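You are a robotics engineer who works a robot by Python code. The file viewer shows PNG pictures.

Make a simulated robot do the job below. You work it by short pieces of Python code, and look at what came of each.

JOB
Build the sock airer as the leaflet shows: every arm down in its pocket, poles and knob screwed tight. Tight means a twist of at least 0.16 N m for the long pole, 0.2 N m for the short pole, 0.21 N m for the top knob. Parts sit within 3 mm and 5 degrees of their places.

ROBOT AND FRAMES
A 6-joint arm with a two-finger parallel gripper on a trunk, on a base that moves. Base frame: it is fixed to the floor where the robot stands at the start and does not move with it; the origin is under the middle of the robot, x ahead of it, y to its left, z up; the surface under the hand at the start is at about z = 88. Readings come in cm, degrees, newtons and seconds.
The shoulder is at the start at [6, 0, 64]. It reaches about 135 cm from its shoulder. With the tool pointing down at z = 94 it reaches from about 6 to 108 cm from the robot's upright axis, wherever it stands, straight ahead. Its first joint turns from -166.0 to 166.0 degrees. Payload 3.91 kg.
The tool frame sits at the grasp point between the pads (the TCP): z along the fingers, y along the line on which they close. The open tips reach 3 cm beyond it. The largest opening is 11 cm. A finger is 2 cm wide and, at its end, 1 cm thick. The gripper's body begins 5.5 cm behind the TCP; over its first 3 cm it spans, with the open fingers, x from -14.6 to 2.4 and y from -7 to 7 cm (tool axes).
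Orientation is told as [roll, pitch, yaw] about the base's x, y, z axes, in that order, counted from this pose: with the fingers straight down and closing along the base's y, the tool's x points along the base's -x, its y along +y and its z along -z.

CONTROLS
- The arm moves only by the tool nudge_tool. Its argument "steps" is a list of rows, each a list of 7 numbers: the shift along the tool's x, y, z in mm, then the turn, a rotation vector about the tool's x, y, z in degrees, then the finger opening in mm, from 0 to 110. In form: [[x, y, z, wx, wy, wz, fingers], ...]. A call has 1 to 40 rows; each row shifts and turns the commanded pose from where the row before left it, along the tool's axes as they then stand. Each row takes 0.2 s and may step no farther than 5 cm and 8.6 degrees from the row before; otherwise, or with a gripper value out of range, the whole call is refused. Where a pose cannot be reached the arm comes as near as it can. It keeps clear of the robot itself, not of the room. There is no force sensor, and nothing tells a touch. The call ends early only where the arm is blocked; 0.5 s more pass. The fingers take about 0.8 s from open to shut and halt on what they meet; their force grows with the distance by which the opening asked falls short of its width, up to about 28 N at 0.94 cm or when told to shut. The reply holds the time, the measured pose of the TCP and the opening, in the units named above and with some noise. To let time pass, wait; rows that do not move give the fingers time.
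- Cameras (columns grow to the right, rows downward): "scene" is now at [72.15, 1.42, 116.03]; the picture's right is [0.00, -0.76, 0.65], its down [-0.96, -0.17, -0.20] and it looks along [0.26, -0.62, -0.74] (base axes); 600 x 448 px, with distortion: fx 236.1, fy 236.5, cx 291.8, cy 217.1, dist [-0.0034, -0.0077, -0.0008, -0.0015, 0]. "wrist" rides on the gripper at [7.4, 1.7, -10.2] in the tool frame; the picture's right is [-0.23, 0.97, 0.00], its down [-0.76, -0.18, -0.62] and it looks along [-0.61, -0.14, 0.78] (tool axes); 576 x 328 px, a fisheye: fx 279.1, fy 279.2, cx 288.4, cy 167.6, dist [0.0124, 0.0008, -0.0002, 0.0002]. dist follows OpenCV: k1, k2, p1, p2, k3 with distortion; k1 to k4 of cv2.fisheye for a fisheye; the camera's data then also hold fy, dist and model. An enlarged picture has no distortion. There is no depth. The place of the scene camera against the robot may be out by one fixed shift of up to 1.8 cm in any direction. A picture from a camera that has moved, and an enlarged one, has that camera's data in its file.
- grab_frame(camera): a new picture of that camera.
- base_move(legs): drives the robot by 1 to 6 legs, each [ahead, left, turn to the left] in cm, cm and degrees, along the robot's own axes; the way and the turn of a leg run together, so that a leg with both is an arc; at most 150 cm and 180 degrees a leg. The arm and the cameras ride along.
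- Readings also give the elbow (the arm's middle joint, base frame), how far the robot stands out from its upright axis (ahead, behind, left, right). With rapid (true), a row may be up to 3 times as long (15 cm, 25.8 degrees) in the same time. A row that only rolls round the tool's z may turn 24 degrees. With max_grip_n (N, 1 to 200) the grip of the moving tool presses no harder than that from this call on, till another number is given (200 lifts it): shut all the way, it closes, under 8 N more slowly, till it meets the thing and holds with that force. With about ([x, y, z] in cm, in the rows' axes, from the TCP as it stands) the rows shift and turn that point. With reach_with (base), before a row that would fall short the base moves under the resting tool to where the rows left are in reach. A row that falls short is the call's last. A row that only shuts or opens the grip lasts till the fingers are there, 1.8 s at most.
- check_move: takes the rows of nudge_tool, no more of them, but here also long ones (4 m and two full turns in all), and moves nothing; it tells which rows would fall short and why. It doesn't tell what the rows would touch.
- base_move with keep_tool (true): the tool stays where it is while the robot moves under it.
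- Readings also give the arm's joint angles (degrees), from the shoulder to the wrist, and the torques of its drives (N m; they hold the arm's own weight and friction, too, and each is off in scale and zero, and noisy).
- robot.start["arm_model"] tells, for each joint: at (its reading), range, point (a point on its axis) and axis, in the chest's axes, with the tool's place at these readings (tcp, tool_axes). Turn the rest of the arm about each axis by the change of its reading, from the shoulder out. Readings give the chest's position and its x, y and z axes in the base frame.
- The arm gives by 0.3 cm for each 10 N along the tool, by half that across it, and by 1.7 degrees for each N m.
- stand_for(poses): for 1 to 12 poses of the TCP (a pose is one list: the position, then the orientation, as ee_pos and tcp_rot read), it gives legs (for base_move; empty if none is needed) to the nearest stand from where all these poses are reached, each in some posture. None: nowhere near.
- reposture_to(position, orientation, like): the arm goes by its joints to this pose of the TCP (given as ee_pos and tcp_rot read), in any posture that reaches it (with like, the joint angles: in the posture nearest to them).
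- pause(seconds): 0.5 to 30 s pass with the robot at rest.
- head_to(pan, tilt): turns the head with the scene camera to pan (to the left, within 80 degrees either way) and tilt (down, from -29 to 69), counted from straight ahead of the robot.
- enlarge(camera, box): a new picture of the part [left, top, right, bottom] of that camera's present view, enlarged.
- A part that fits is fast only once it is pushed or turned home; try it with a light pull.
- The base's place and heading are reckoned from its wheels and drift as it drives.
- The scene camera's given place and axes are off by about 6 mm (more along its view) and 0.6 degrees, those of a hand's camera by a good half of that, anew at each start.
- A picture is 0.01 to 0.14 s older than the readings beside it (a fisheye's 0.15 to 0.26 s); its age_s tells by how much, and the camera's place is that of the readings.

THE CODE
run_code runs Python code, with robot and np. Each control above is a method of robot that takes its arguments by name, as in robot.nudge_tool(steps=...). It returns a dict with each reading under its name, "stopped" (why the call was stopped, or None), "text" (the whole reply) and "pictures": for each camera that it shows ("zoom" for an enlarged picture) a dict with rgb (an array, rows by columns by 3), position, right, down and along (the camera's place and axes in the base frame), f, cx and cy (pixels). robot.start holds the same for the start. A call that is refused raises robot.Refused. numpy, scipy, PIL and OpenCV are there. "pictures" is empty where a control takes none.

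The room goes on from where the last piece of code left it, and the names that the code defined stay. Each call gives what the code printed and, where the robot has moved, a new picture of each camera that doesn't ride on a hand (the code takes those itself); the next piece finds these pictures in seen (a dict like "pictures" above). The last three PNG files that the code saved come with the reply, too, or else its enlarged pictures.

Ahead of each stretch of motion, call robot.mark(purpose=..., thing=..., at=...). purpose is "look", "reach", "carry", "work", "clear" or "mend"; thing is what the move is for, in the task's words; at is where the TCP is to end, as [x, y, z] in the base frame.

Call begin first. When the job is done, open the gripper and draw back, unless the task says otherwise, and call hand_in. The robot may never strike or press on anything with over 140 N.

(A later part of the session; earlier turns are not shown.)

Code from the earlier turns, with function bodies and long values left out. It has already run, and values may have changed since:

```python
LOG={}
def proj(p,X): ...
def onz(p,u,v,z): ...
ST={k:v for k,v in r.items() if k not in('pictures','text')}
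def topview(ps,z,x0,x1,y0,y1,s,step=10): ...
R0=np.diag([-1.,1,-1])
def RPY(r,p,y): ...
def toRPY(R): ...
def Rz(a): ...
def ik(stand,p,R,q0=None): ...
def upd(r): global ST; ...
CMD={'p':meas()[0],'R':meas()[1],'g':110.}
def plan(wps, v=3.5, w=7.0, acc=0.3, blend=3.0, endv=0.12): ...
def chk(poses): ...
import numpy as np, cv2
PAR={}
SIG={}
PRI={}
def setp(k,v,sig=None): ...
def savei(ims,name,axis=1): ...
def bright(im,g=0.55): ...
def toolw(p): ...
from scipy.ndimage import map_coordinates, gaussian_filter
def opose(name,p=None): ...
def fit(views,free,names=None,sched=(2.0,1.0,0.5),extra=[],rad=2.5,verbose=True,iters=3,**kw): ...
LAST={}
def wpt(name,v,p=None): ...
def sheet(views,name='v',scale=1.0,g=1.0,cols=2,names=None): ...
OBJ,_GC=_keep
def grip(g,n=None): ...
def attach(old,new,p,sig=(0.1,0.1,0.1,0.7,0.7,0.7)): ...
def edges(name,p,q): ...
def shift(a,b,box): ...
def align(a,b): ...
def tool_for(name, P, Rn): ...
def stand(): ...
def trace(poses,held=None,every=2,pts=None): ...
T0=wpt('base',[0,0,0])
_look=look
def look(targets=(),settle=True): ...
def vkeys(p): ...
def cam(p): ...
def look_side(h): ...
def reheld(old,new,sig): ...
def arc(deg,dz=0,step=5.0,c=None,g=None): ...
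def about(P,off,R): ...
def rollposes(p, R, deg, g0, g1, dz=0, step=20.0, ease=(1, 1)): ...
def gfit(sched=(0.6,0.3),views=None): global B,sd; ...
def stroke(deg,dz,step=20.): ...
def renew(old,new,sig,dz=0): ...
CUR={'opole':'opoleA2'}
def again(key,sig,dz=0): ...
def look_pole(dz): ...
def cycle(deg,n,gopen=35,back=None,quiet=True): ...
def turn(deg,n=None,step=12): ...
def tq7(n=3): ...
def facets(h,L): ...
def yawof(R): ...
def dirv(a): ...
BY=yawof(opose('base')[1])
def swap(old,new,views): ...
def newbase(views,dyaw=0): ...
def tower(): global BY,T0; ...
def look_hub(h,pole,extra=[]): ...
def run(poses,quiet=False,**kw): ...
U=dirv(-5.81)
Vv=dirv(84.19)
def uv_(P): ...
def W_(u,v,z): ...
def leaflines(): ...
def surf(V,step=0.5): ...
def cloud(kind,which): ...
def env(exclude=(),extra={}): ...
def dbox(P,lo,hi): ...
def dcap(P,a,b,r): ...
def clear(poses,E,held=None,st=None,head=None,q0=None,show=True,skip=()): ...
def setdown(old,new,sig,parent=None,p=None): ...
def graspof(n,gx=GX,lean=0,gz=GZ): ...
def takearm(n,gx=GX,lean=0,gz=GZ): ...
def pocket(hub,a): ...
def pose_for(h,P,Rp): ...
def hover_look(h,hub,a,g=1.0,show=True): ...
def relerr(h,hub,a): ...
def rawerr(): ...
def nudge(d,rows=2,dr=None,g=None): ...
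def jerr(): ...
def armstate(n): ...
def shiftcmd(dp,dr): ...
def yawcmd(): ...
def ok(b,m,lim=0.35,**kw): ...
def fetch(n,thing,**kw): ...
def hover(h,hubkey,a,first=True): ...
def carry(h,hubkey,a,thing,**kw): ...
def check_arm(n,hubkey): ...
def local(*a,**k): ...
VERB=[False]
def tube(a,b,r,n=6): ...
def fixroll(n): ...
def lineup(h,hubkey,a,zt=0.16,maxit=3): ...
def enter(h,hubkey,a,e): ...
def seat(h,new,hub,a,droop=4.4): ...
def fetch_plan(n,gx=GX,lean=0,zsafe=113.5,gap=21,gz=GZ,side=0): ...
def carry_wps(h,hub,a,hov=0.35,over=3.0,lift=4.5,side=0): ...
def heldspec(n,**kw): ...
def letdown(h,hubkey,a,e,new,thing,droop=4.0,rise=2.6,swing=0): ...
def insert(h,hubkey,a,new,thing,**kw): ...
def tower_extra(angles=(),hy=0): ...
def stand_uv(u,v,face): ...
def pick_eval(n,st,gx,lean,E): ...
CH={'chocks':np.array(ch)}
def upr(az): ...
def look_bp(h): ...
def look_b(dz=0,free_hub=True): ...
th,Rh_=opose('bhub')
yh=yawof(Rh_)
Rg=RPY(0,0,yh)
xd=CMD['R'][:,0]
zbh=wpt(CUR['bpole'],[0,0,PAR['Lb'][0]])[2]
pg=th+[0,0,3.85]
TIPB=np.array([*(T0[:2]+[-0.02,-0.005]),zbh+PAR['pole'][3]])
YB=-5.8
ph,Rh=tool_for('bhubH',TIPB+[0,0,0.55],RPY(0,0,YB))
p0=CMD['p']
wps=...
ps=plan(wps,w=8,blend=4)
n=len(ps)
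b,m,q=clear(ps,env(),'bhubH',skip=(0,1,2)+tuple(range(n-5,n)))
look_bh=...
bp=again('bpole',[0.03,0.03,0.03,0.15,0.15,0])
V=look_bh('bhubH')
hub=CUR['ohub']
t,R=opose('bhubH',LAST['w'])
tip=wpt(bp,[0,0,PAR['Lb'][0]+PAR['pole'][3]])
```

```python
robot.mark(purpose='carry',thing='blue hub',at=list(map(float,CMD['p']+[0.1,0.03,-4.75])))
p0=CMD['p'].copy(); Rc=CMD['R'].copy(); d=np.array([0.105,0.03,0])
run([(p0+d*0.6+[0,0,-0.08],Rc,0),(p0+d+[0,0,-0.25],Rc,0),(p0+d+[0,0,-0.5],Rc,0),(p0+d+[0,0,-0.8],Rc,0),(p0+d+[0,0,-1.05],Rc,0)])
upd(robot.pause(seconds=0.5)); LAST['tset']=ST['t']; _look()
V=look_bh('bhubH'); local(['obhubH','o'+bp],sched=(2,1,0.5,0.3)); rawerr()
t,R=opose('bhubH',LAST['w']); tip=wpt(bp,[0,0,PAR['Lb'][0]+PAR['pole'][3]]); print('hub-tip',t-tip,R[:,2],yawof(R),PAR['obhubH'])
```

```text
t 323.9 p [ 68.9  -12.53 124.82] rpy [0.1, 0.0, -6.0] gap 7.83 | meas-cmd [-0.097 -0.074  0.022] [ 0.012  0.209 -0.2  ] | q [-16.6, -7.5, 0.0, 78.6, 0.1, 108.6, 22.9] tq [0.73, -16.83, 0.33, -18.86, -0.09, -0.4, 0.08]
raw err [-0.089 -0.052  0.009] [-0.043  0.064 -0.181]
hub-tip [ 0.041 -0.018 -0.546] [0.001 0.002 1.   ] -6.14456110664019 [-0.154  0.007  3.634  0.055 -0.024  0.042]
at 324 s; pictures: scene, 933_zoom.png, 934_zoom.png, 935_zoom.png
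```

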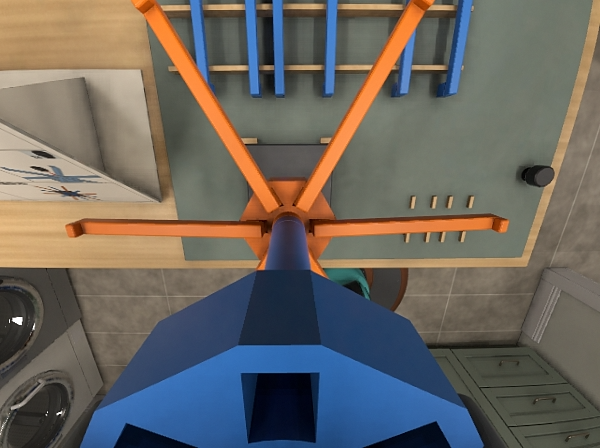

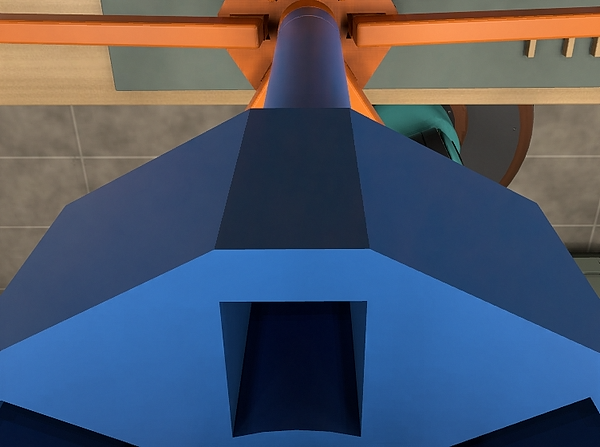

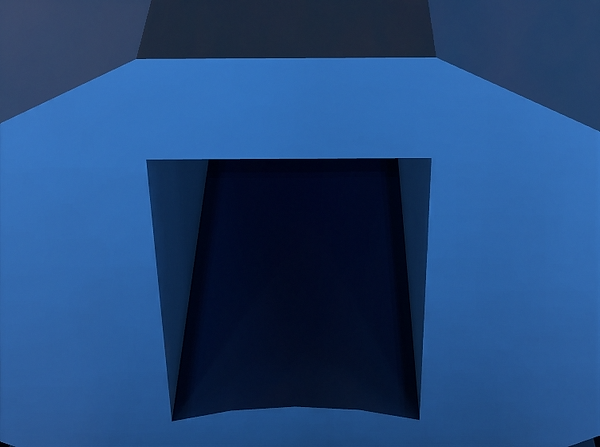

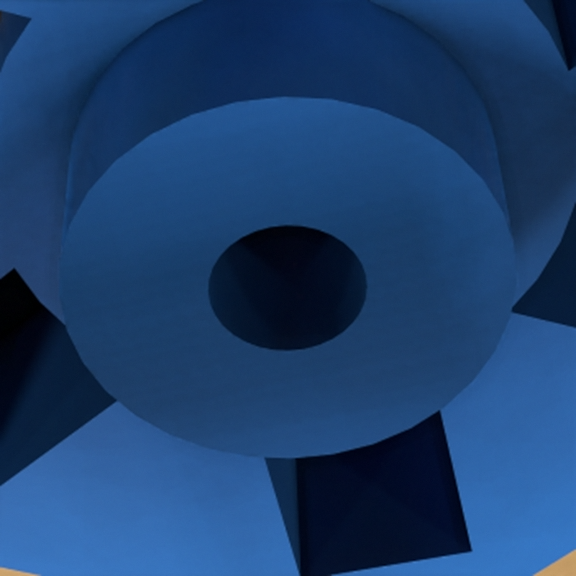

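```python
p0=CMD['p'].copy(); Rc=CMD['R'].copy(); pe=p0+[-0.02,0.01,-3.63-0.25]
robot.mark(purpose='carry',thing='blue hub',at=list(map(float,pe)))
ps=plan([(pe+[0,0,0.5],Rc,0,0.9),(pe,Rc,0,0.25)],blend=0.02)
if run(ps):
    upd(robot.pause(seconds=0.5)); LAST['tset']=ST['t']; _look()
    V=look_bh('bhubH'); local(['obhubH','o'+bp],sched=(2,1,0.5,0.3)); rawerr()
    t,R=opose('bhubH',LAST['w']); tip=wpt(bp,[0,0,PAR['Lb'][0]+PAR['pole'][3]]); print('hub-tip',t-tip,R[:,2],yawof(R),PAR['obhubH'])
    sheet([V[0],V[1],V[-1]],'a',cols=3)
```

```text
t 326.1 p [ 68.98 -12.51 121.09] rpy [0.2, -0.1, -6.0] gap 7.83 | meas-cmd [ 0.003 -0.064  0.172] [ 0.101  0.1   -0.2  ] | q [-16.5, -8.8, 0.0, 84.0, 0.1, 104.5, 22.8] tq [1.17, -14.23, -0.3, -17.26, -0.23, -0.02, 0.04]
raw err [-0.063 -0.065  0.23 ] [ 0.044 -0.021 -0.217]
hub-tip [ 0.041 -0.025 -4.183] [-0.  0.  1.] -6.142174618223131 [-0.152  0.007  3.63   0.067 -0.005  0.004]
at 327 s; pictures: scene, a.png
```

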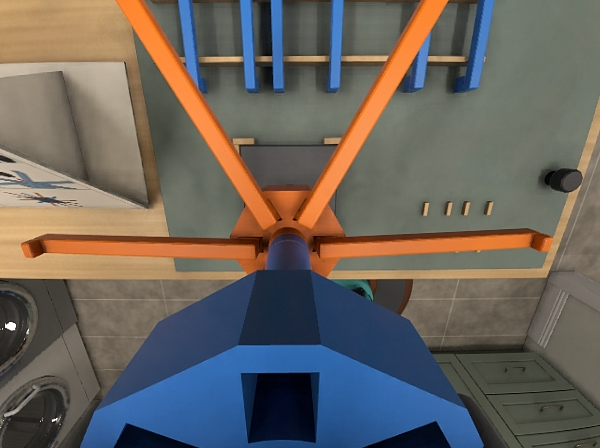

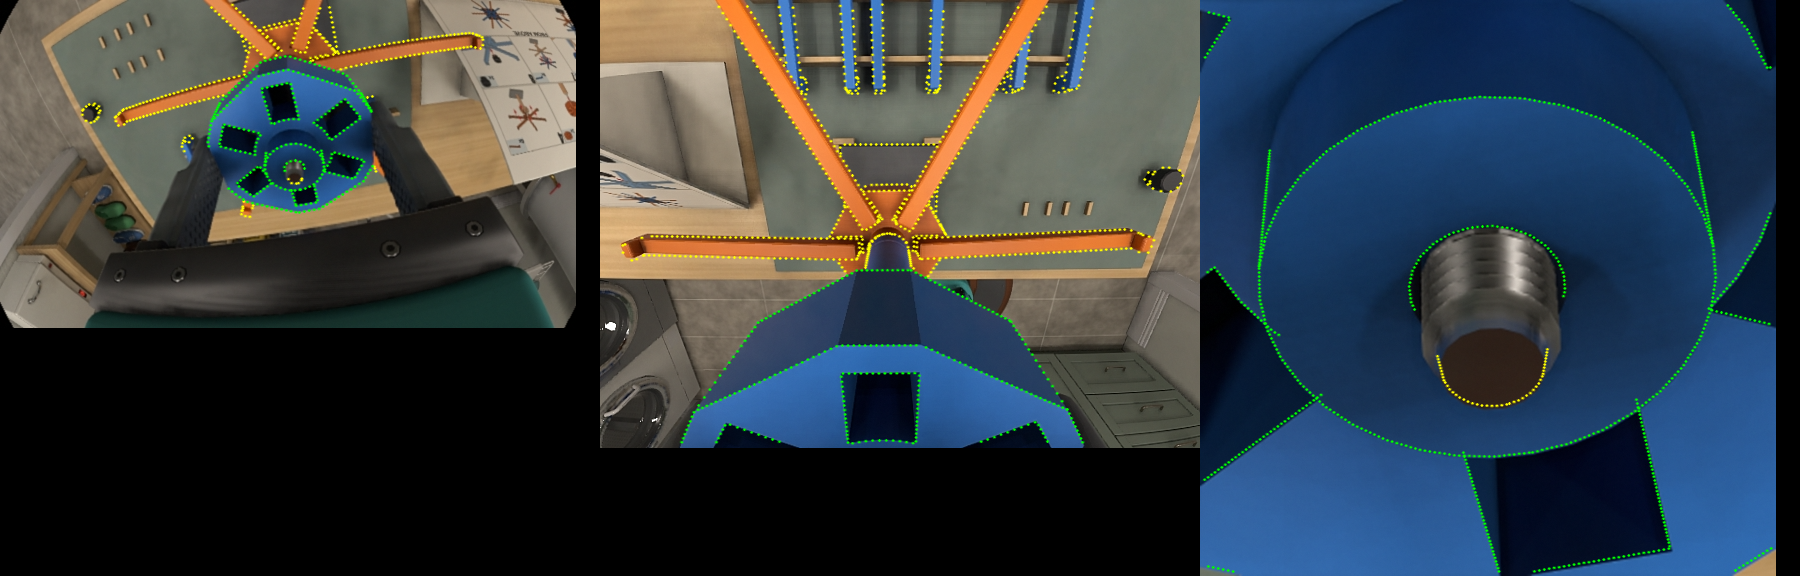

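```python
names=[k for k in LOG if k[0] in 'WS' and '_' not in k and k[1:].isdigit() and int(k[1:])>=60]
print([(k,LOG[k]['state']['t']) for k in names if k[0]=='W'])
ims=[]
for k in ['W61','W74','W75','W60','S70','S72','S73','S74']:
    if k in LOG:
        im=topview([cam(LOG[k])],0,-40,180,-190,0,2.2,step=20).copy(); cv2.putText(im,k,(200,470),0,0.8,(0,255,255),2); ims.append(im)
savei(np.concatenate([np.concatenate(ims[:4],1),np.concatenate(ims[4:8],1)],0),'a')
```

```text
[('W60', 238.6), ('W61', 243.2), ('W62', 244.3), ('W63', 250.4), ('W64', 252.3), ('W65', 256.3), ('W66', 258.1), ('W67', 263.9), ('W68', 269.5), ('W69', 279.4), ('W70', 289.2), ('W71', 299.3), ('W72', 307.2), ('W73', 309.8), ('W74', 315.4), ('W75', 322.4), ('W76', 322.4), ('W77', 322.4), ('W78', 324.4), ('W79', 324.4), ('W80', 326.6), ('W81', 326.6)]
at 327 s; pictures: a.png
```

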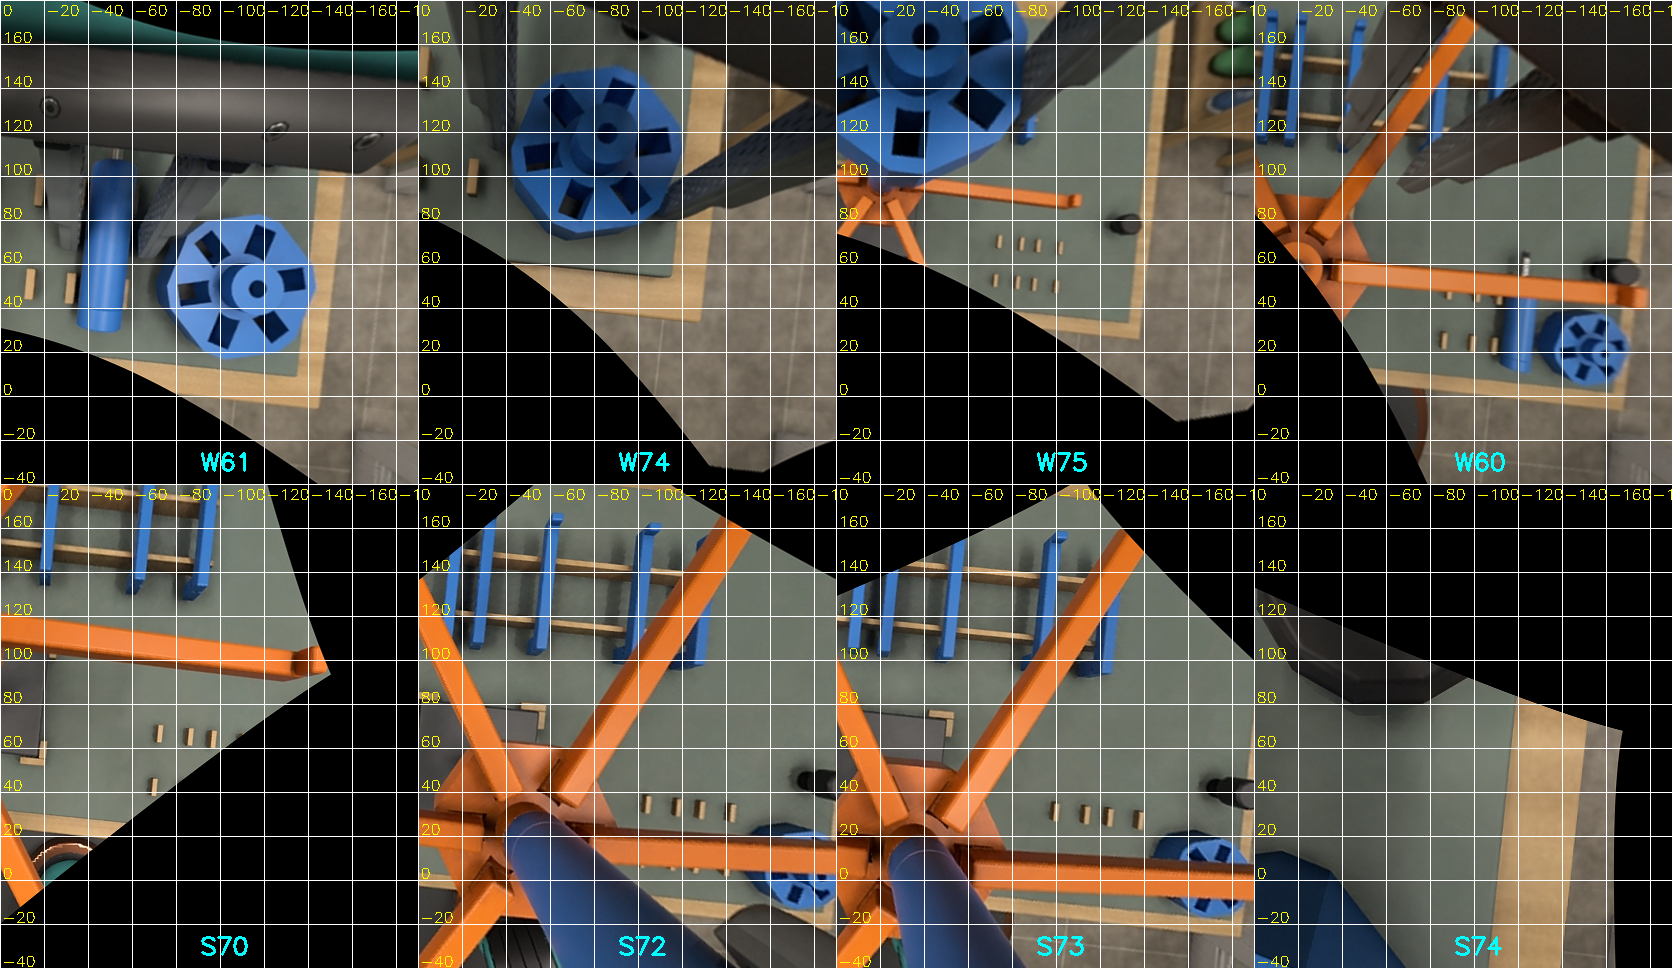

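```python
X=tower_extra((BY-60,BY-120,BY+180,BY+120,BY+60),BY); X.pop('BPOLE')
EE=env(extra=X)
a_,b_=np.meshgrid(np.arange(-14.5,34,1.),np.arange(-43.2,30,1.)); EE['table']=T0+a_.reshape(-1,1)*U+b_.reshape(-1,1)*Vv
def pe2(n,st,gx,lean,E):
    pg,Rg=graspof(n,gx,lean); ps=[(pg+[0,0,dz],Rg,21) for dz in(0,3,6,9,12)]
    b,m,q=clear(ps,{k:v for k,v in E.items() if k!=n},st=st,q0='auto',show=False)
    return {k:v[:2] for k,v in b.items() if v[0]<4.5 and k not in('finger','head')}
for u0,v0 in((8,-75.5),(14,-75.5),(14,-78),(20,-75.5)):
    st=stand_uv(u0,v0,W_(0,0,0))
    print('stand',u0,v0,np.round(st,1),'knob j6',[ik(st,np.array([T0[0],T0[1],z]),RPY(0,0,st[2]))[0][5].round(1) for z in(124.3,125,126)])
    for gx,lean in((7.2,35),(8.5,31),(10.5,25)):
        print('  ',gx,lean,[pe2(n,st,gx,lean,EE) for n in('b1','b3','b9')])
print(ST['stands out'],ST['elbow'])
for k in('W67','W68','S67','W6','W8'):
    if k in LOG: print(k,LOG[k]['state']['t'])
savei([bright(cv2.resize(LOG[k]['rgb'],None,fx=1.6,fy=1.6),0.7) for k in('W67','W69')],'a')
```

```text
stand 8 -75.5 [ 69.4 -88.4  90.2] knob j6 [np.float64(112.5), np.float64(113.5), np.float64(115.1)]
   7.2 35 [{'palm': (3.7, 'b3'), 'cam': (2.0, 'oP1'), 'upper': (3.8, 'table')}, {'palm': (3.7, 'b1'), 'cam': (2.0, 'oP1')}, {'palm': (3.7, 'b11'), 'cam': (2.4, 'oP6')}]
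   8.5 31 [{'cam': (2.3, 'oP1'), 'upper': (3.7, 'table')}, {'palm': (4.4, 'b1'), 'cam': (2.3, 'oP1')}, {'cam': (2.7, 'oP6')}]
   10.5 25 [{'cam': (2.9, 'oP1'), 'upper': (3.6, 'table')}, {'cam': (2.9, 'oP1')}, {'cam': (3.1, 'oP6')}]
stand 14 -75.5 [ 75.4 -89.   94.7] knob j6 [np.float64(113.0), np.float64(114.1), np.float64(115.6)]
   7.2 35 [{'palm': (3.7, 'b3'), 'cam': (2.0, 'oP1')}, {'palm': (3.7, 'b1'), 'cam': (2.0, 'oP1')}, {'palm': (3.7, 'b11'), 'cam': (2.4, 'oP6')}]
   8.5 31 [{'cam': (2.3, 'oP1')}, {'palm': (4.4, 'b1'), 'cam': (2.3, 'oP1')}, {'cam': (2.7, 'oP6')}]
   10.5 25 [{'cam': (2.9, 'oP1'), 'upper': (4.4, 'table')}, {'cam': (2.9, 'oP1')}, {'cam': (3.1, 'oP6')}]
stand 14 -78 [ 75.1 -91.5  94.4] knob j6 [np.float64(114.7), np.float64(115.8), np.float64(117.6)]
   7.2 35 [{'palm': (3.7, 'b3'), 'cam': (2.0, 'oP1')}, {'palm': (3.7, 'b1'), 'cam': (2.0, 'oP1')}, {'palm': (3.7, 'b11'), 'cam': (2.4, 'oP6')}]
   8.5 31 [{'cam': (2.3, 'oP1')}, {'palm': (4.4, 'b1'), 'cam': (2.3, 'oP1')}, {'cam': (2.7, 'oP6')}]
   10.5 25 [{'cam': (2.9, 'oP1')}, {'cam': (2.9, 'oP1')}, {'cam': (3.1, 'oP6')}]
stand 20 -75.5 [ 81.3 -89.6  99. ] knob j6 [np.float64(113.8), np.float64(114.9), np.float64(116.6)]
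   7.2 35 [{'palm': (3.7, 'b3'), 'cam': (2.0, 'oP1')}, {'palm': (3.7, 'b1'), 'cam': (2.0, 'oP1')}, {'palm': (3.7, 'b11'), 'cam': (2.4, 'oP6')}]
   8.5 31 [{'cam': (2.3, 'oP1')}, {'palm': (4.4, 'b1'), 'cam': (2.3, 'oP1')}, {'cam': (2.7, 'oP6')}]
   10.5 25 [{'cam': (2.9, 'oP1')}, {'cam': (2.9, 'oP1')}, {'cam': (3.1, 'oP6')}]
[63.5, 30.5, 30.5, 30.5] [19.06, -27.71, 123.18]
W67 263.9
W68 269.5
S67 263.9
W6 27.1
W8 35.8
at 327 s; pictures: a.png
```

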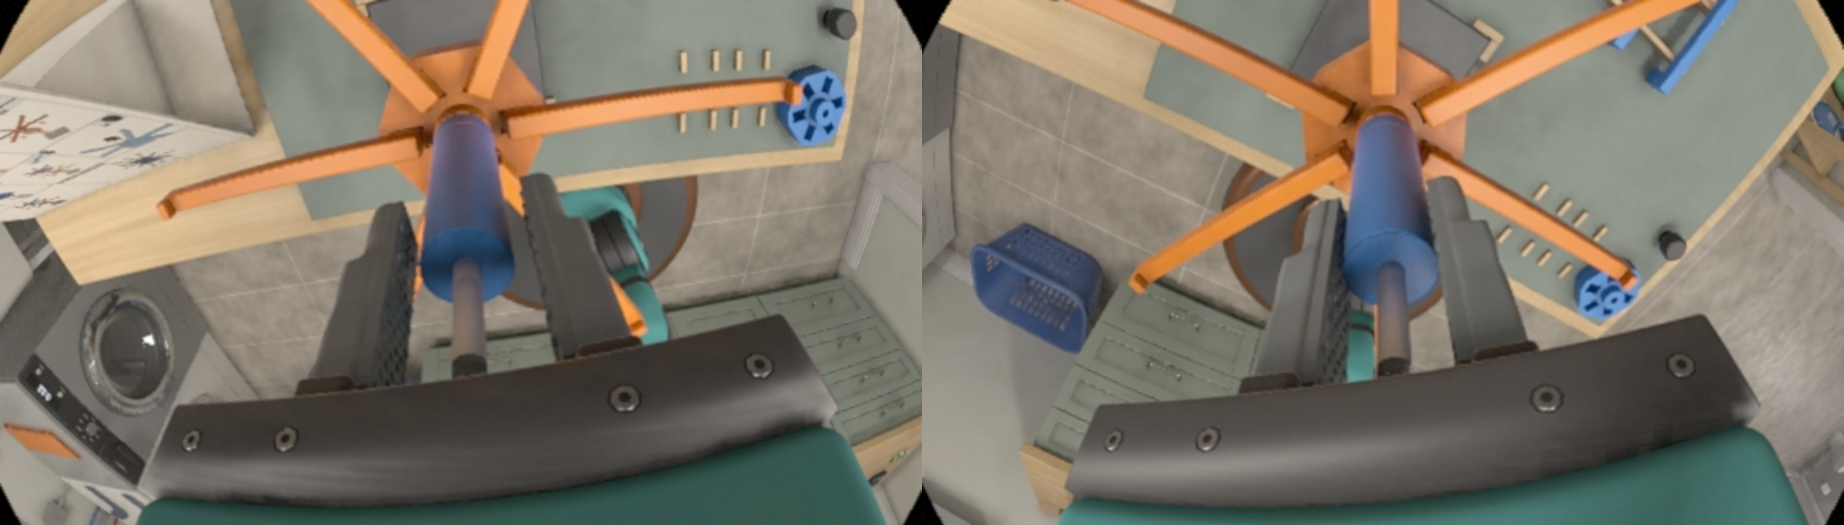

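```python
setdown('bhubH','bhub_1',[0.08,0.08,0.06,1.5,1.5,2.]); CUR['bhub']='bhub_1'
p0=CMD['p'].copy(); Rc=CMD['R'].copy()
robot.mark(purpose='clear',thing='blue hub',at=list(map(float,p0+[0,0,5.8])))
ps=[(p0+[0,0,0.1],Rc,83),(p0+[0,0,0.25],Rc,92)]
c0=dict(CMD); CMD['p'],CMD['g']=ps[-1][0],92; ps+=plan([(p0+[0,0,5.8],Rc,92)]); CMD.update(c0)
run(ps)
V=look([(wpt('bhub_1',[0,0,2]),4.6),(wpt(CUR['ohub'],[0,0,2.4]),4.4,'s')])
local(['obhub_1']); rawerr(); t,R=opose('bhub_1'); print(t,toRPY(R@R0)); sheet(V[:4],'a')
def leg_to(s0,s1):
    th=np.radians((s1[2]-s0[2]+180)%360-180); D=Rz(-s0[2])[:2,:2]@(np.array(s1[:2])-s0[:2])
    if abs(th)>1e-4: A=np.array([[np.sin(th),-(1-np.cos(th))],[1-np.cos(th),np.sin(th)]])/th; D=np.linalg.solve(A,D)
    return [float(D[0]),float(D[1]),float(np.degrees(th))]
def leg_path(s0,leg,n=10):
    out=[]
    for f in np.linspace(0,1,n+1)[1:]:
        th=np.radians(leg[2])*f; A=np.array([[np.sin(th),-(1-np.cos(th))],[1-np.cos(th),np.sin(th)]])/th*f
        P=np.array(s0[:2])+Rz(s0[2])[:2,:2]@A@np.array(leg[:2]); out.append(uv_([*P,s0[2]+leg[2]*f]).round(1))
    return np.array(out)
s0=stand(); P=W_(-51,-70,0); s1=(P[0],P[1],s0[2]+12); L1=leg_to(s0,s1); print(s0,s1,L1); print(leg_path(s0,L1,5))
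```

```text
t 328.6 p [ 68.91 -12.7  126.66] rpy [0.2, 0.0, -6.0] gap 9.22 | meas-cmd [-0.067 -0.254 -0.058] [ 0.111  0.199 -0.2  ] | q [-16.5, -6.7, 0.0, 75.7, 0.2, 110.7, 22.9] tq [1.07, -16.01, 0.06, -18.35, 0.0, -0.25, 0.21]
raw err [-0.064 -0.113 -0.039] [ 0.082  0.072 -0.141]
[ 69.091 -12.513 117.494] [ 0.022  0.006 -6.106]
(17.3, -26.31, 0.6) (np.float64(11.24912115601414), np.float64(-76.96791492445955), 12.6) [-11.854910038226354, -49.71754143941944, 12.000000000000002]
[[-51.1 -29.2   3. ]
 [-51.7 -39.4   5.4]
 [-51.9 -49.6   7.8]
 [-51.7 -59.8  10.2]
 [-51.  -70.   12.6]]
at 329 s; pictures: scene, a.png
```

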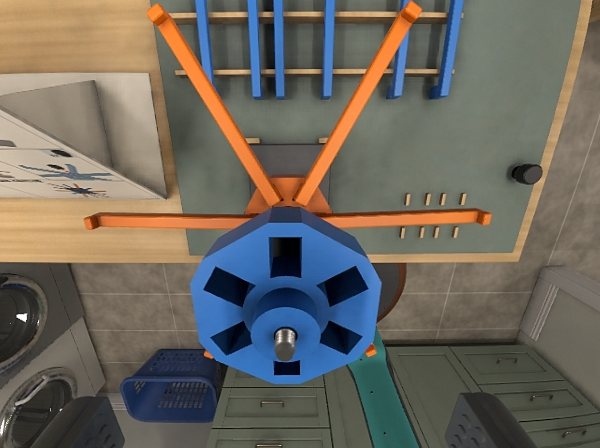

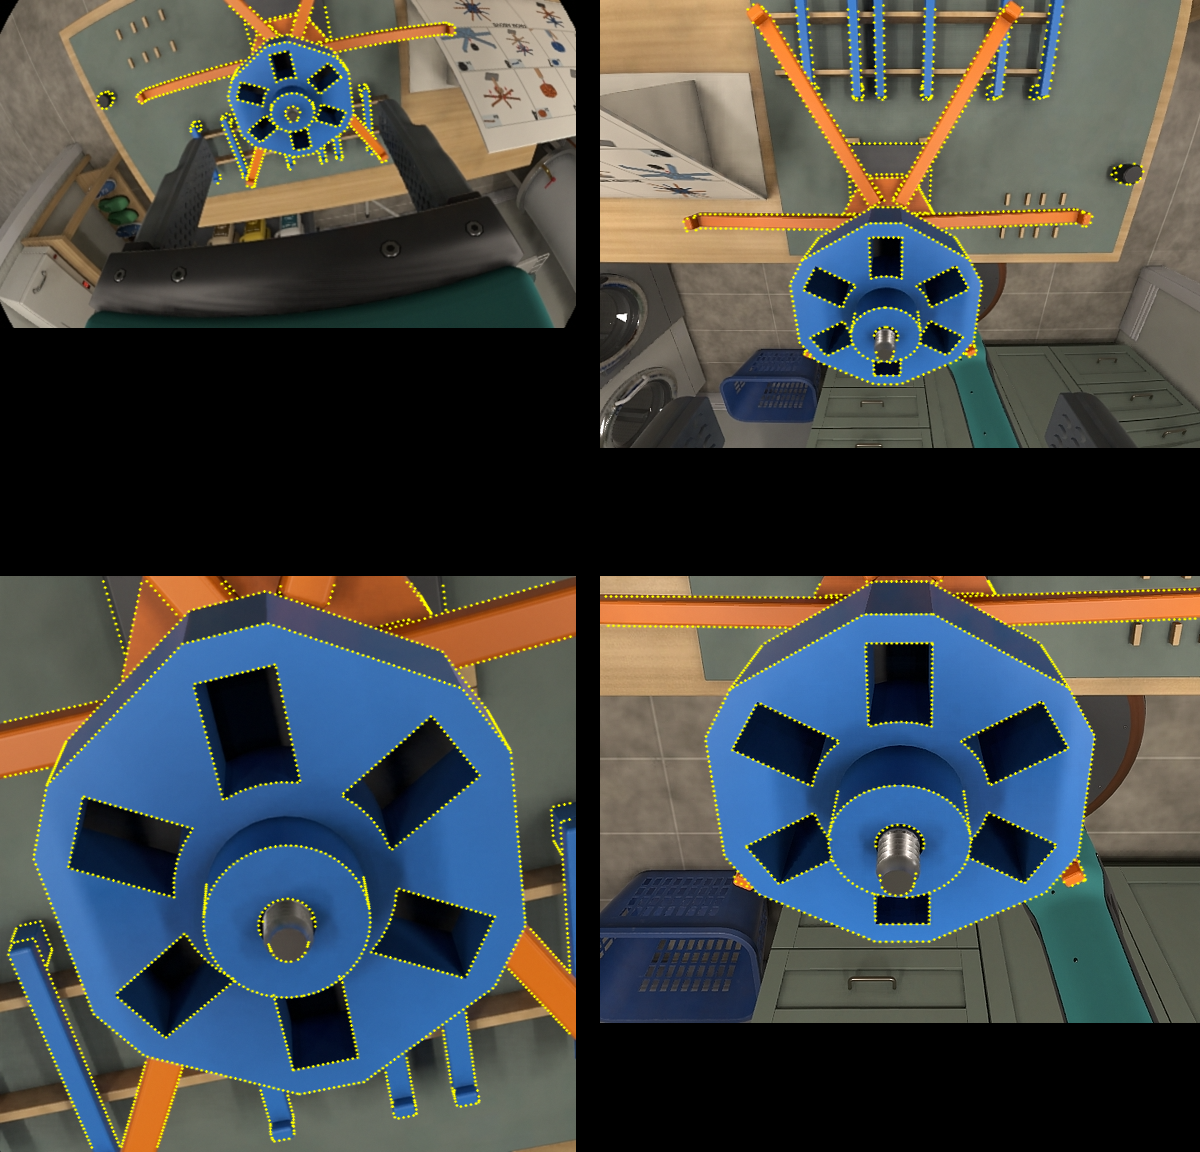

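```python
def moved(s0,s1,p): return np.array([*s1[:2],0])+Rz(s1[2]-s0[2])@(np.array(p)-[*s0[:2],0])
sA=stand(); pA=CMD['p'].copy(); RA=CMD['R'].copy()
robot.mark(purpose='reach',thing='blue arm',at=list(map(float,moved(s0,s1,CMD['p']))))
r=robot.base_move(legs=[L1]); upd(r); print(r['text'][:600]); print('target',s1,'got',stand())
w=dict(robot.grab_frame(camera='wrist')['pictures']['wrist']); s=dict(robot.grab_frame(camera='scene')['pictures']['scene'])
savei([bright(cv2.resize(w['rgb'],None,fx=2,fy=2),0.8)],'w')
savei([topview([w],0,-20,160,-190,-20,3.5,step=20),topview([s],0,-20,160,-190,-20,3.5,step=20)],'a')
```

```text
t: 332.2
ee_pos: [58.62, -52.99, 126.58]
tcp_rot: [0.2, -0.1, 5.7]
finger_gap: 9.22
joint angles: [-16.5, -6.6, 0.0, 75.6, 0.2, 110.7, 22.8]
joint torques: [0.11, -17.45, -0.1, -18.52, -0.15, -0.2, 0.16]
elbow: [14.9, -76.78, 123.33]
robot x, y, heading: [10.93, -77.05, 12.2]
stands out: [63.5, 30.5, 30.5, 30.5]
chest position: [16.91, -75.77, 63.83]
chest axes: [[0.9776, 0.2103, -0.0023], [-0.2103, 0.9776, -0.0006], [0.0021, 0.001, 1.0]]
head pan, tilt: [0.0, 18.0]
target (np.float64(11.24912115601414), np.float64(-76.96791492445955), 12.6) got (10.93, -77.05, 12.2)
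at 332 s; pictures: scene, w.png, a.png
```

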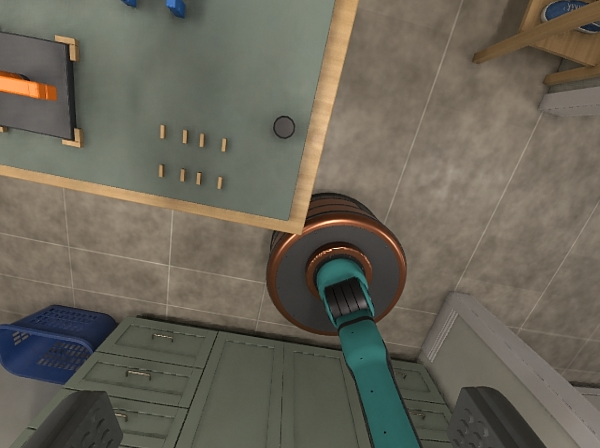

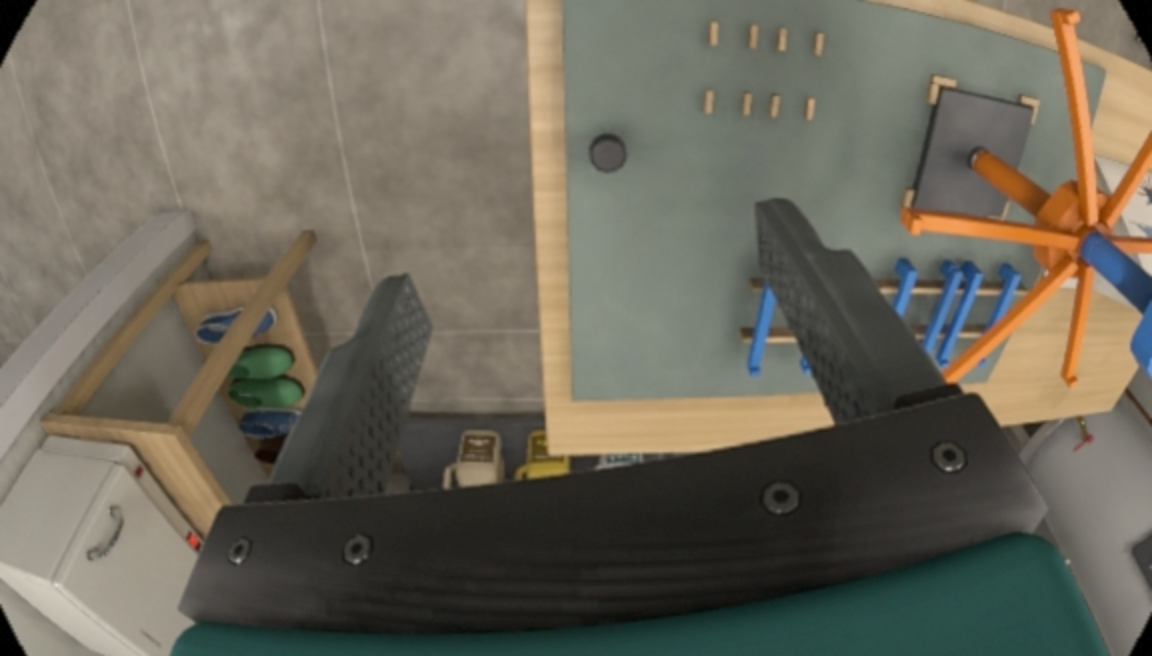

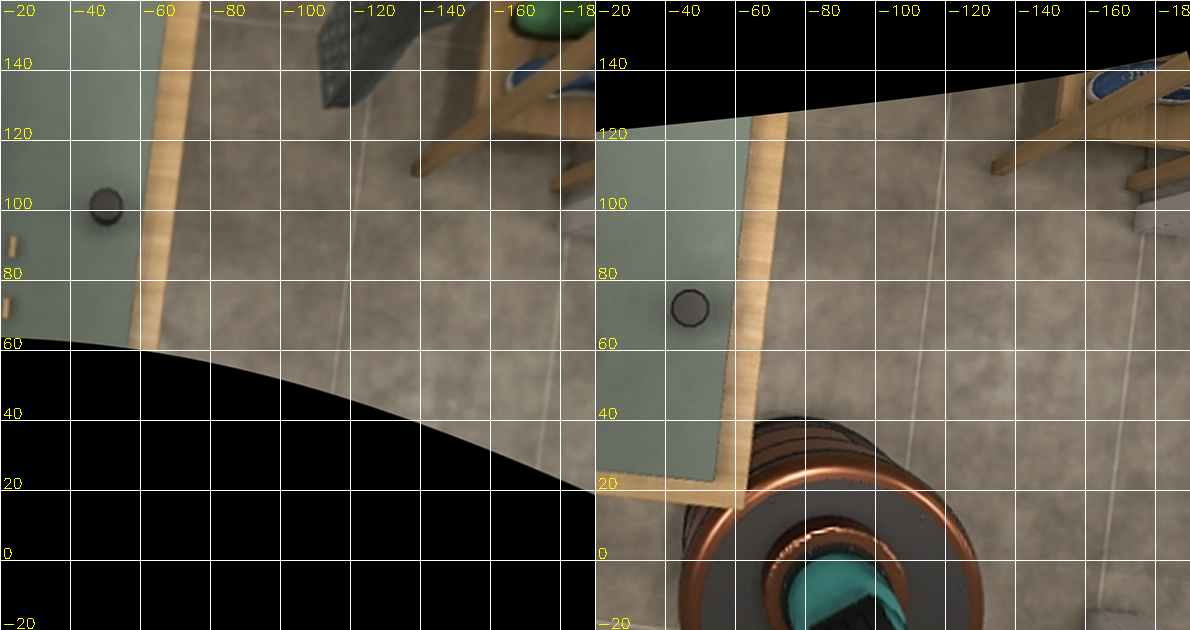

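```python
import dis
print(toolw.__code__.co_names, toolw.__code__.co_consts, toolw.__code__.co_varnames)
print(SIG['S0'],SIG['S1'])
setp('S2',[0,0,0,0,0,0],[2,2,0.1,0.1,0.1,2]); STAND='S2'
LAST['tset']=None
V=look([(wpt('knob',[0,0,1.5]),3),(wpt(CUR['base'],[0,0,1]),8),(wpt('b11',[[0,0,0],[12,0,1]]),3,'w'),(wpt(CUR['ohub'],[0,0,2]),8,'w')])
sd,B=fit(V,['S2'],sched=(12,8,5,3,2,1,0.5),verbose=False); print(PAR['S2'],sd['S2'],np.median(abs(np.concatenate([b[1]() for b in B]))))
tp,tR,A=toolw(V[0]); print(tp,toRPY(tR),ST['ee_pos'],ST['tcp_rot'],A)
sheet(V[:2]+V[4:6],'a')
```

```text
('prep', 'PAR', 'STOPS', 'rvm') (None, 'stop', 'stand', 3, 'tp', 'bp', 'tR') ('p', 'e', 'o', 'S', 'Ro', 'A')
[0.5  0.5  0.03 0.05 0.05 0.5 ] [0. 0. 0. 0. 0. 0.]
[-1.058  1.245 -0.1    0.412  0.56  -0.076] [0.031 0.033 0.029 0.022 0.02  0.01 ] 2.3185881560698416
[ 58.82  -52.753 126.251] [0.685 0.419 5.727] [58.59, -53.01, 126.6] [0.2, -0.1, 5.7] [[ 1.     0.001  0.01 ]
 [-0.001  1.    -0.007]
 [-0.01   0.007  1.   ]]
at 333 s; pictures: scene, a.png
```

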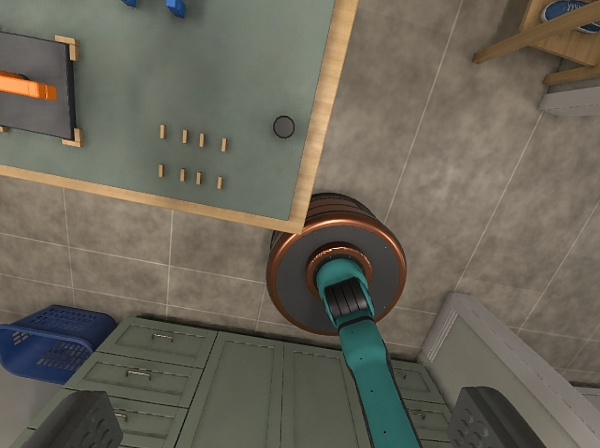

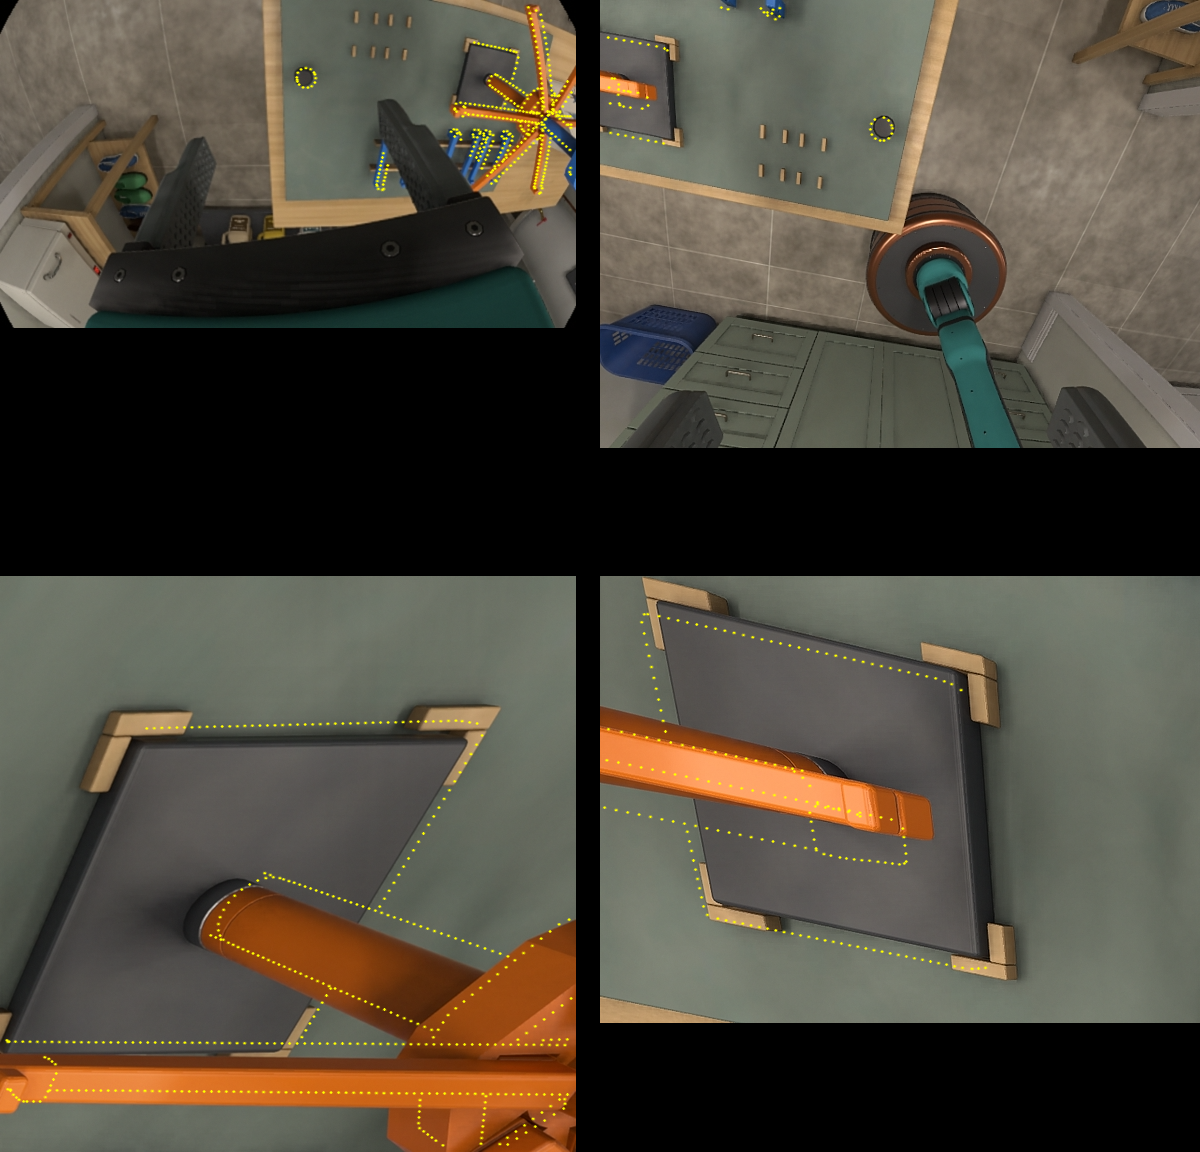

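```python
from scipy.ndimage import distance_transform_edt
from scipy.optimize import minimize
def coarse(views,key):
    E=env(); Po=np.concatenate([E[n][::6] for n in E if n.startswith('oP')]); Pb=np.concatenate([E[n][::6] for n in E if n in OBJ and OBJ[n]['kind']=='arm' and OBJ[n]['which']=='b'])
    D=[]
    for p in views:
        im=p['rgb'].astype(float); r,g,b=im[...,0],im[...,1],im[...,2]
        D.append((distance_transform_edt(~((r>1.55*g)&(r>2.5*b)&(r>60))),distance_transform_edt(~((b>1.5*r)&(b>1.25*g)&(b>50)))))
    c=np.array([*stand()[:2],0])
    def setx(x): PAR[key][:]=0; PAR[key][:3]=np.array([x[0],x[1],0])+c-Rz(x[2])@c; PAR[key][5]=x[2]
    def cost(x):
        setx(x); s=0
        for p,(do,db) in zip(views,D):
            q=cam(p)
            for P,d in((Po,do),(Pb,db)):
                dd=P-q['position']; k=(dd@q['along'])/np.linalg.norm(dd,axis=1)>0.3; uv=proj(q,P[k]); v=map_coordinates(d,[uv[:,1],uv[:,0]],order=1,cval=3)
                s+=np.minimum(v,6).sum()+3*(~k).sum()
        return s
    best=min(((cost((a,b,y)),(a,b,y)) for a in np.arange(-2,2.1,0.8) for b in np.arange(-2,2.1,0.8) for y in(-1.5,0,1.5)))
    r=minimize(cost,best[1],method='Nelder-Mead',options=dict(xatol=0.02,fatol=1,initial_simplex=np.array(best[1])+np.r_[np.zeros((1,3)),np.eye(3)*0.5])); setx(r.x); PRI[key][:]=PAR[key]; print('coarse',r.x,r.fun,best)
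coarse(V[:2],'S2'); SIG['S2'][:]=[2,2,0.05,0.02,0.02,2]
sd,B=fit(V,['S2',LAST['stop'],LAST['hd']],sched=(3,2,1,0.5),verbose=False); print(PAR['S2'],sd['S2'],PAR[LAST['stop']],np.median(abs(np.concatenate([b[1]() for b in B]))))
tp,tR,A=toolw(V[0]); print(tp,toRPY(tR),ST['ee_pos'],ST['tcp_rot'])
sheet(V[:2]+V[4:6],'a')
```

```text
coarse [-0.538  0.956  0.007] 5280.701867811153 (np.float64(5340.976261598725), (np.float64(-0.3999999999999999), np.float64(1.2000000000000002), 0))
[-0.026  0.491  0.025 -0.002 -0.006  0.434] [0.104 0.135 0.043 0.02  0.019 0.12 ] [ 0.001 -0.001  0.065 -0.13  -0.084  0.004] 0.8109367748237295
[ 58.39  -52.17  126.749] [ 0.079 -0.174  6.24 ] [58.59, -53.01, 126.6] [0.2, -0.1, 5.7]
at 333 s; pictures: a.png
```

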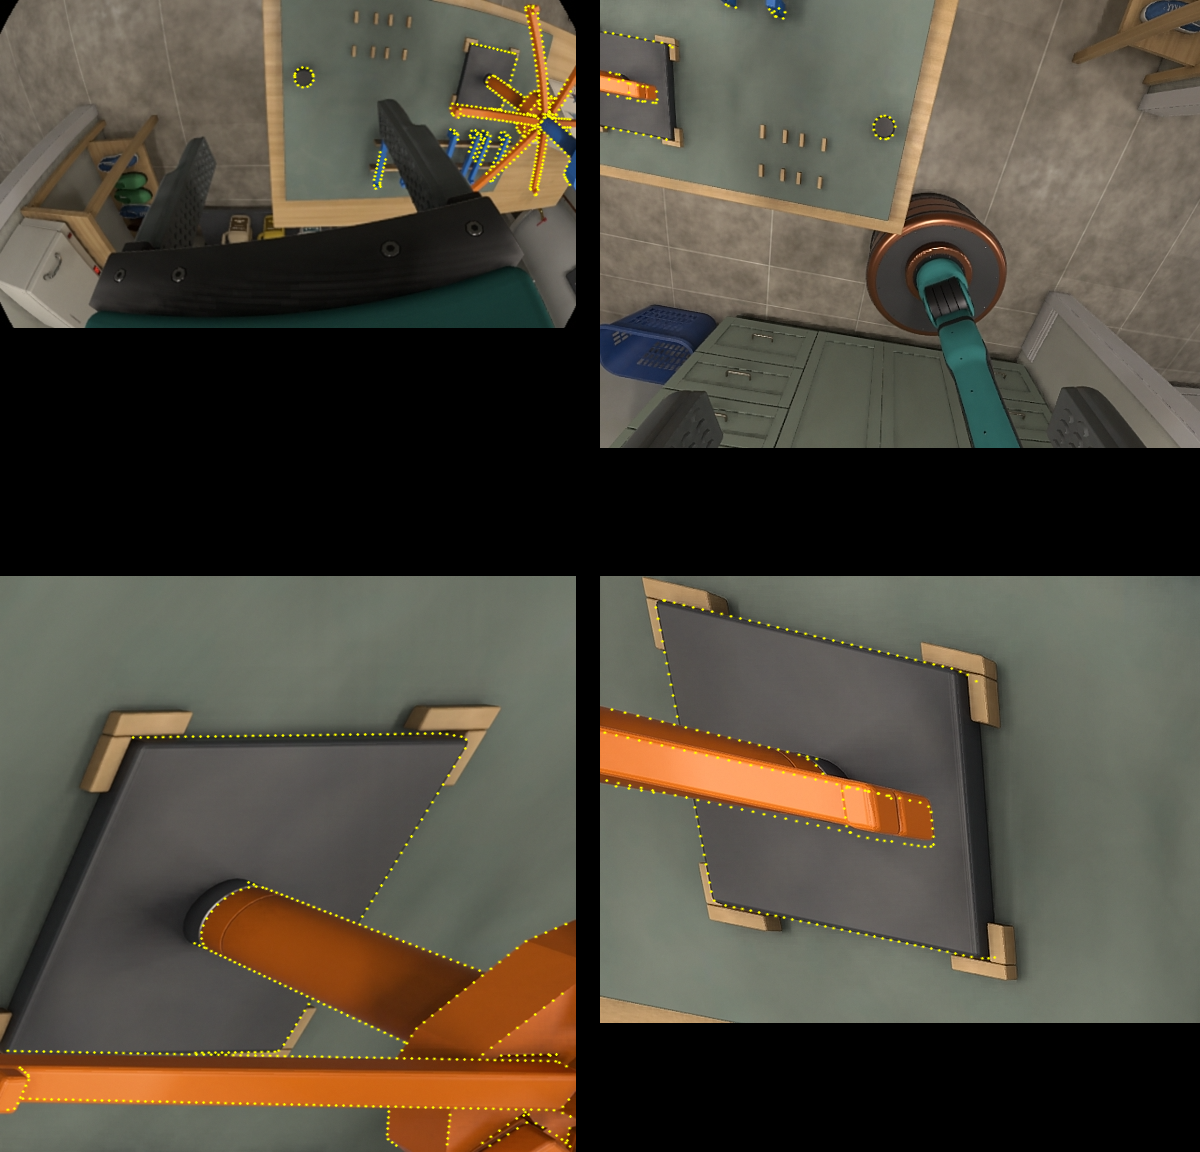

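```python
def stand():
    o=ST['robot x, y, heading']; S=PAR[STAND]; return (o[0]+S[0],o[1]+S[1],o[2]+S[5])
s0=stand()
for u,v in((303,232),(358,0)): print('edge',uv_(onz(cam(V[1]),u,v,88.9)))
for u,v in((263,2),(275,226)): print('edge',uv_(onz(cam(V[0]),u,v,88.9)))
s1=stand_uv(11,-75.6,W_(0,0,0)); L2=leg_to(s0,s1); print(s0,s1,L2); pth=leg_path(s0,L2,10); print(pth)
tp,tR,_=toolw(V[0])
print([uv_(moved(s0,(*W_(a,b,0)[:2],c),tp)).round(0) for a,b,c in pth])
```

```text
edge [-14.647 -44.566  88.9  ]
edge [ 19.754 -44.542  88.9  ]
edge [-10.883 -44.398  88.9  ]
edge [ 42.553 -44.607  88.9  ]
(np.float64(10.904047004913174), np.float64(-76.54854255297109), np.float64(12.634211989716112)) (np.float64(72.36374299308697), np.float64(-88.81540401335853), np.float64(92.46859163910868)) [30.00056684617129, -61.07371228444986, 79.83437964939259]
[[-46.3 -74.1  20.6]
 [-40.6 -77.9  28.6]
 [-34.5 -80.8  36.6]
 [-28.  -82.8  44.6]
 [-21.3 -83.9  52.6]
 [-14.5 -84.1  60.5]
 [ -7.7 -83.3  68.5]
 [ -1.1 -81.6  76.5]
 [  5.1 -79.   84.5]
 [ 11.  -75.6  92.5]]
[array([ -6., -39., 127.]), array([ -6., -38., 127.]), array([ -5., -36., 127.]), array([ -5., -34., 127.]), array([ -6., -33., 127.]), array([ -6., -31., 127.]), array([ -7., -30., 127.]), array([ -7., -29., 127.]), array([ -9., -27., 127.]), array([-10., -26., 127.])]
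at 333 s; pictures: none, as the robot has not moved
```

```python
Pm=W_(-27,-82,0); sm=(Pm[0],Pm[1],s0[2]); La=leg_to(s0,sm); La[2]=0.0; print(La, uv_(moved(s0,sm,tp)))
Lb_=leg_to(sm,s1); print(leg_path(sm,Lb_,6))
robot.mark(purpose='reach',thing='blue arm',at=list(map(float,moved(s0,sm,tp))))
r=robot.base_move(legs=[La]); upd(r); print(r['stopped'],ST['t'],stand())
S2=PAR['S2'].copy(); setp('S3',S2,[1,1,0.05,0.02,0.02,1]); STAND='S3'
V=_look([(W_(12,-44,45),45,'w'),(W_(-10,-42,45),25,'s')])
savei([bright(cv2.resize(V[0]['rgb'],None,fx=2,fy=2),0.7)],'w')
savei([bright(v['rgb'],0.6)[:448] for v in V[2:]],'a')
```

```text
[19.215589214679813, -19.461427732087106, 0.0] [ 17.774 -52.94  126.749]
[[-20.6 -84.8  25.9]
 [-13.8 -86.1  39.2]
 [ -6.8 -85.7  52.6]
 [ -0.2 -83.8  65.9]
 [  5.9 -80.3  79.2]
 [ 11.  -75.6  92.5]]
None 334.9 (np.float64(34.724047004913174), np.float64(-91.85854255297107), np.float64(12.834211989716113))
at 335 s; pictures: scene, w.png, a.png
```

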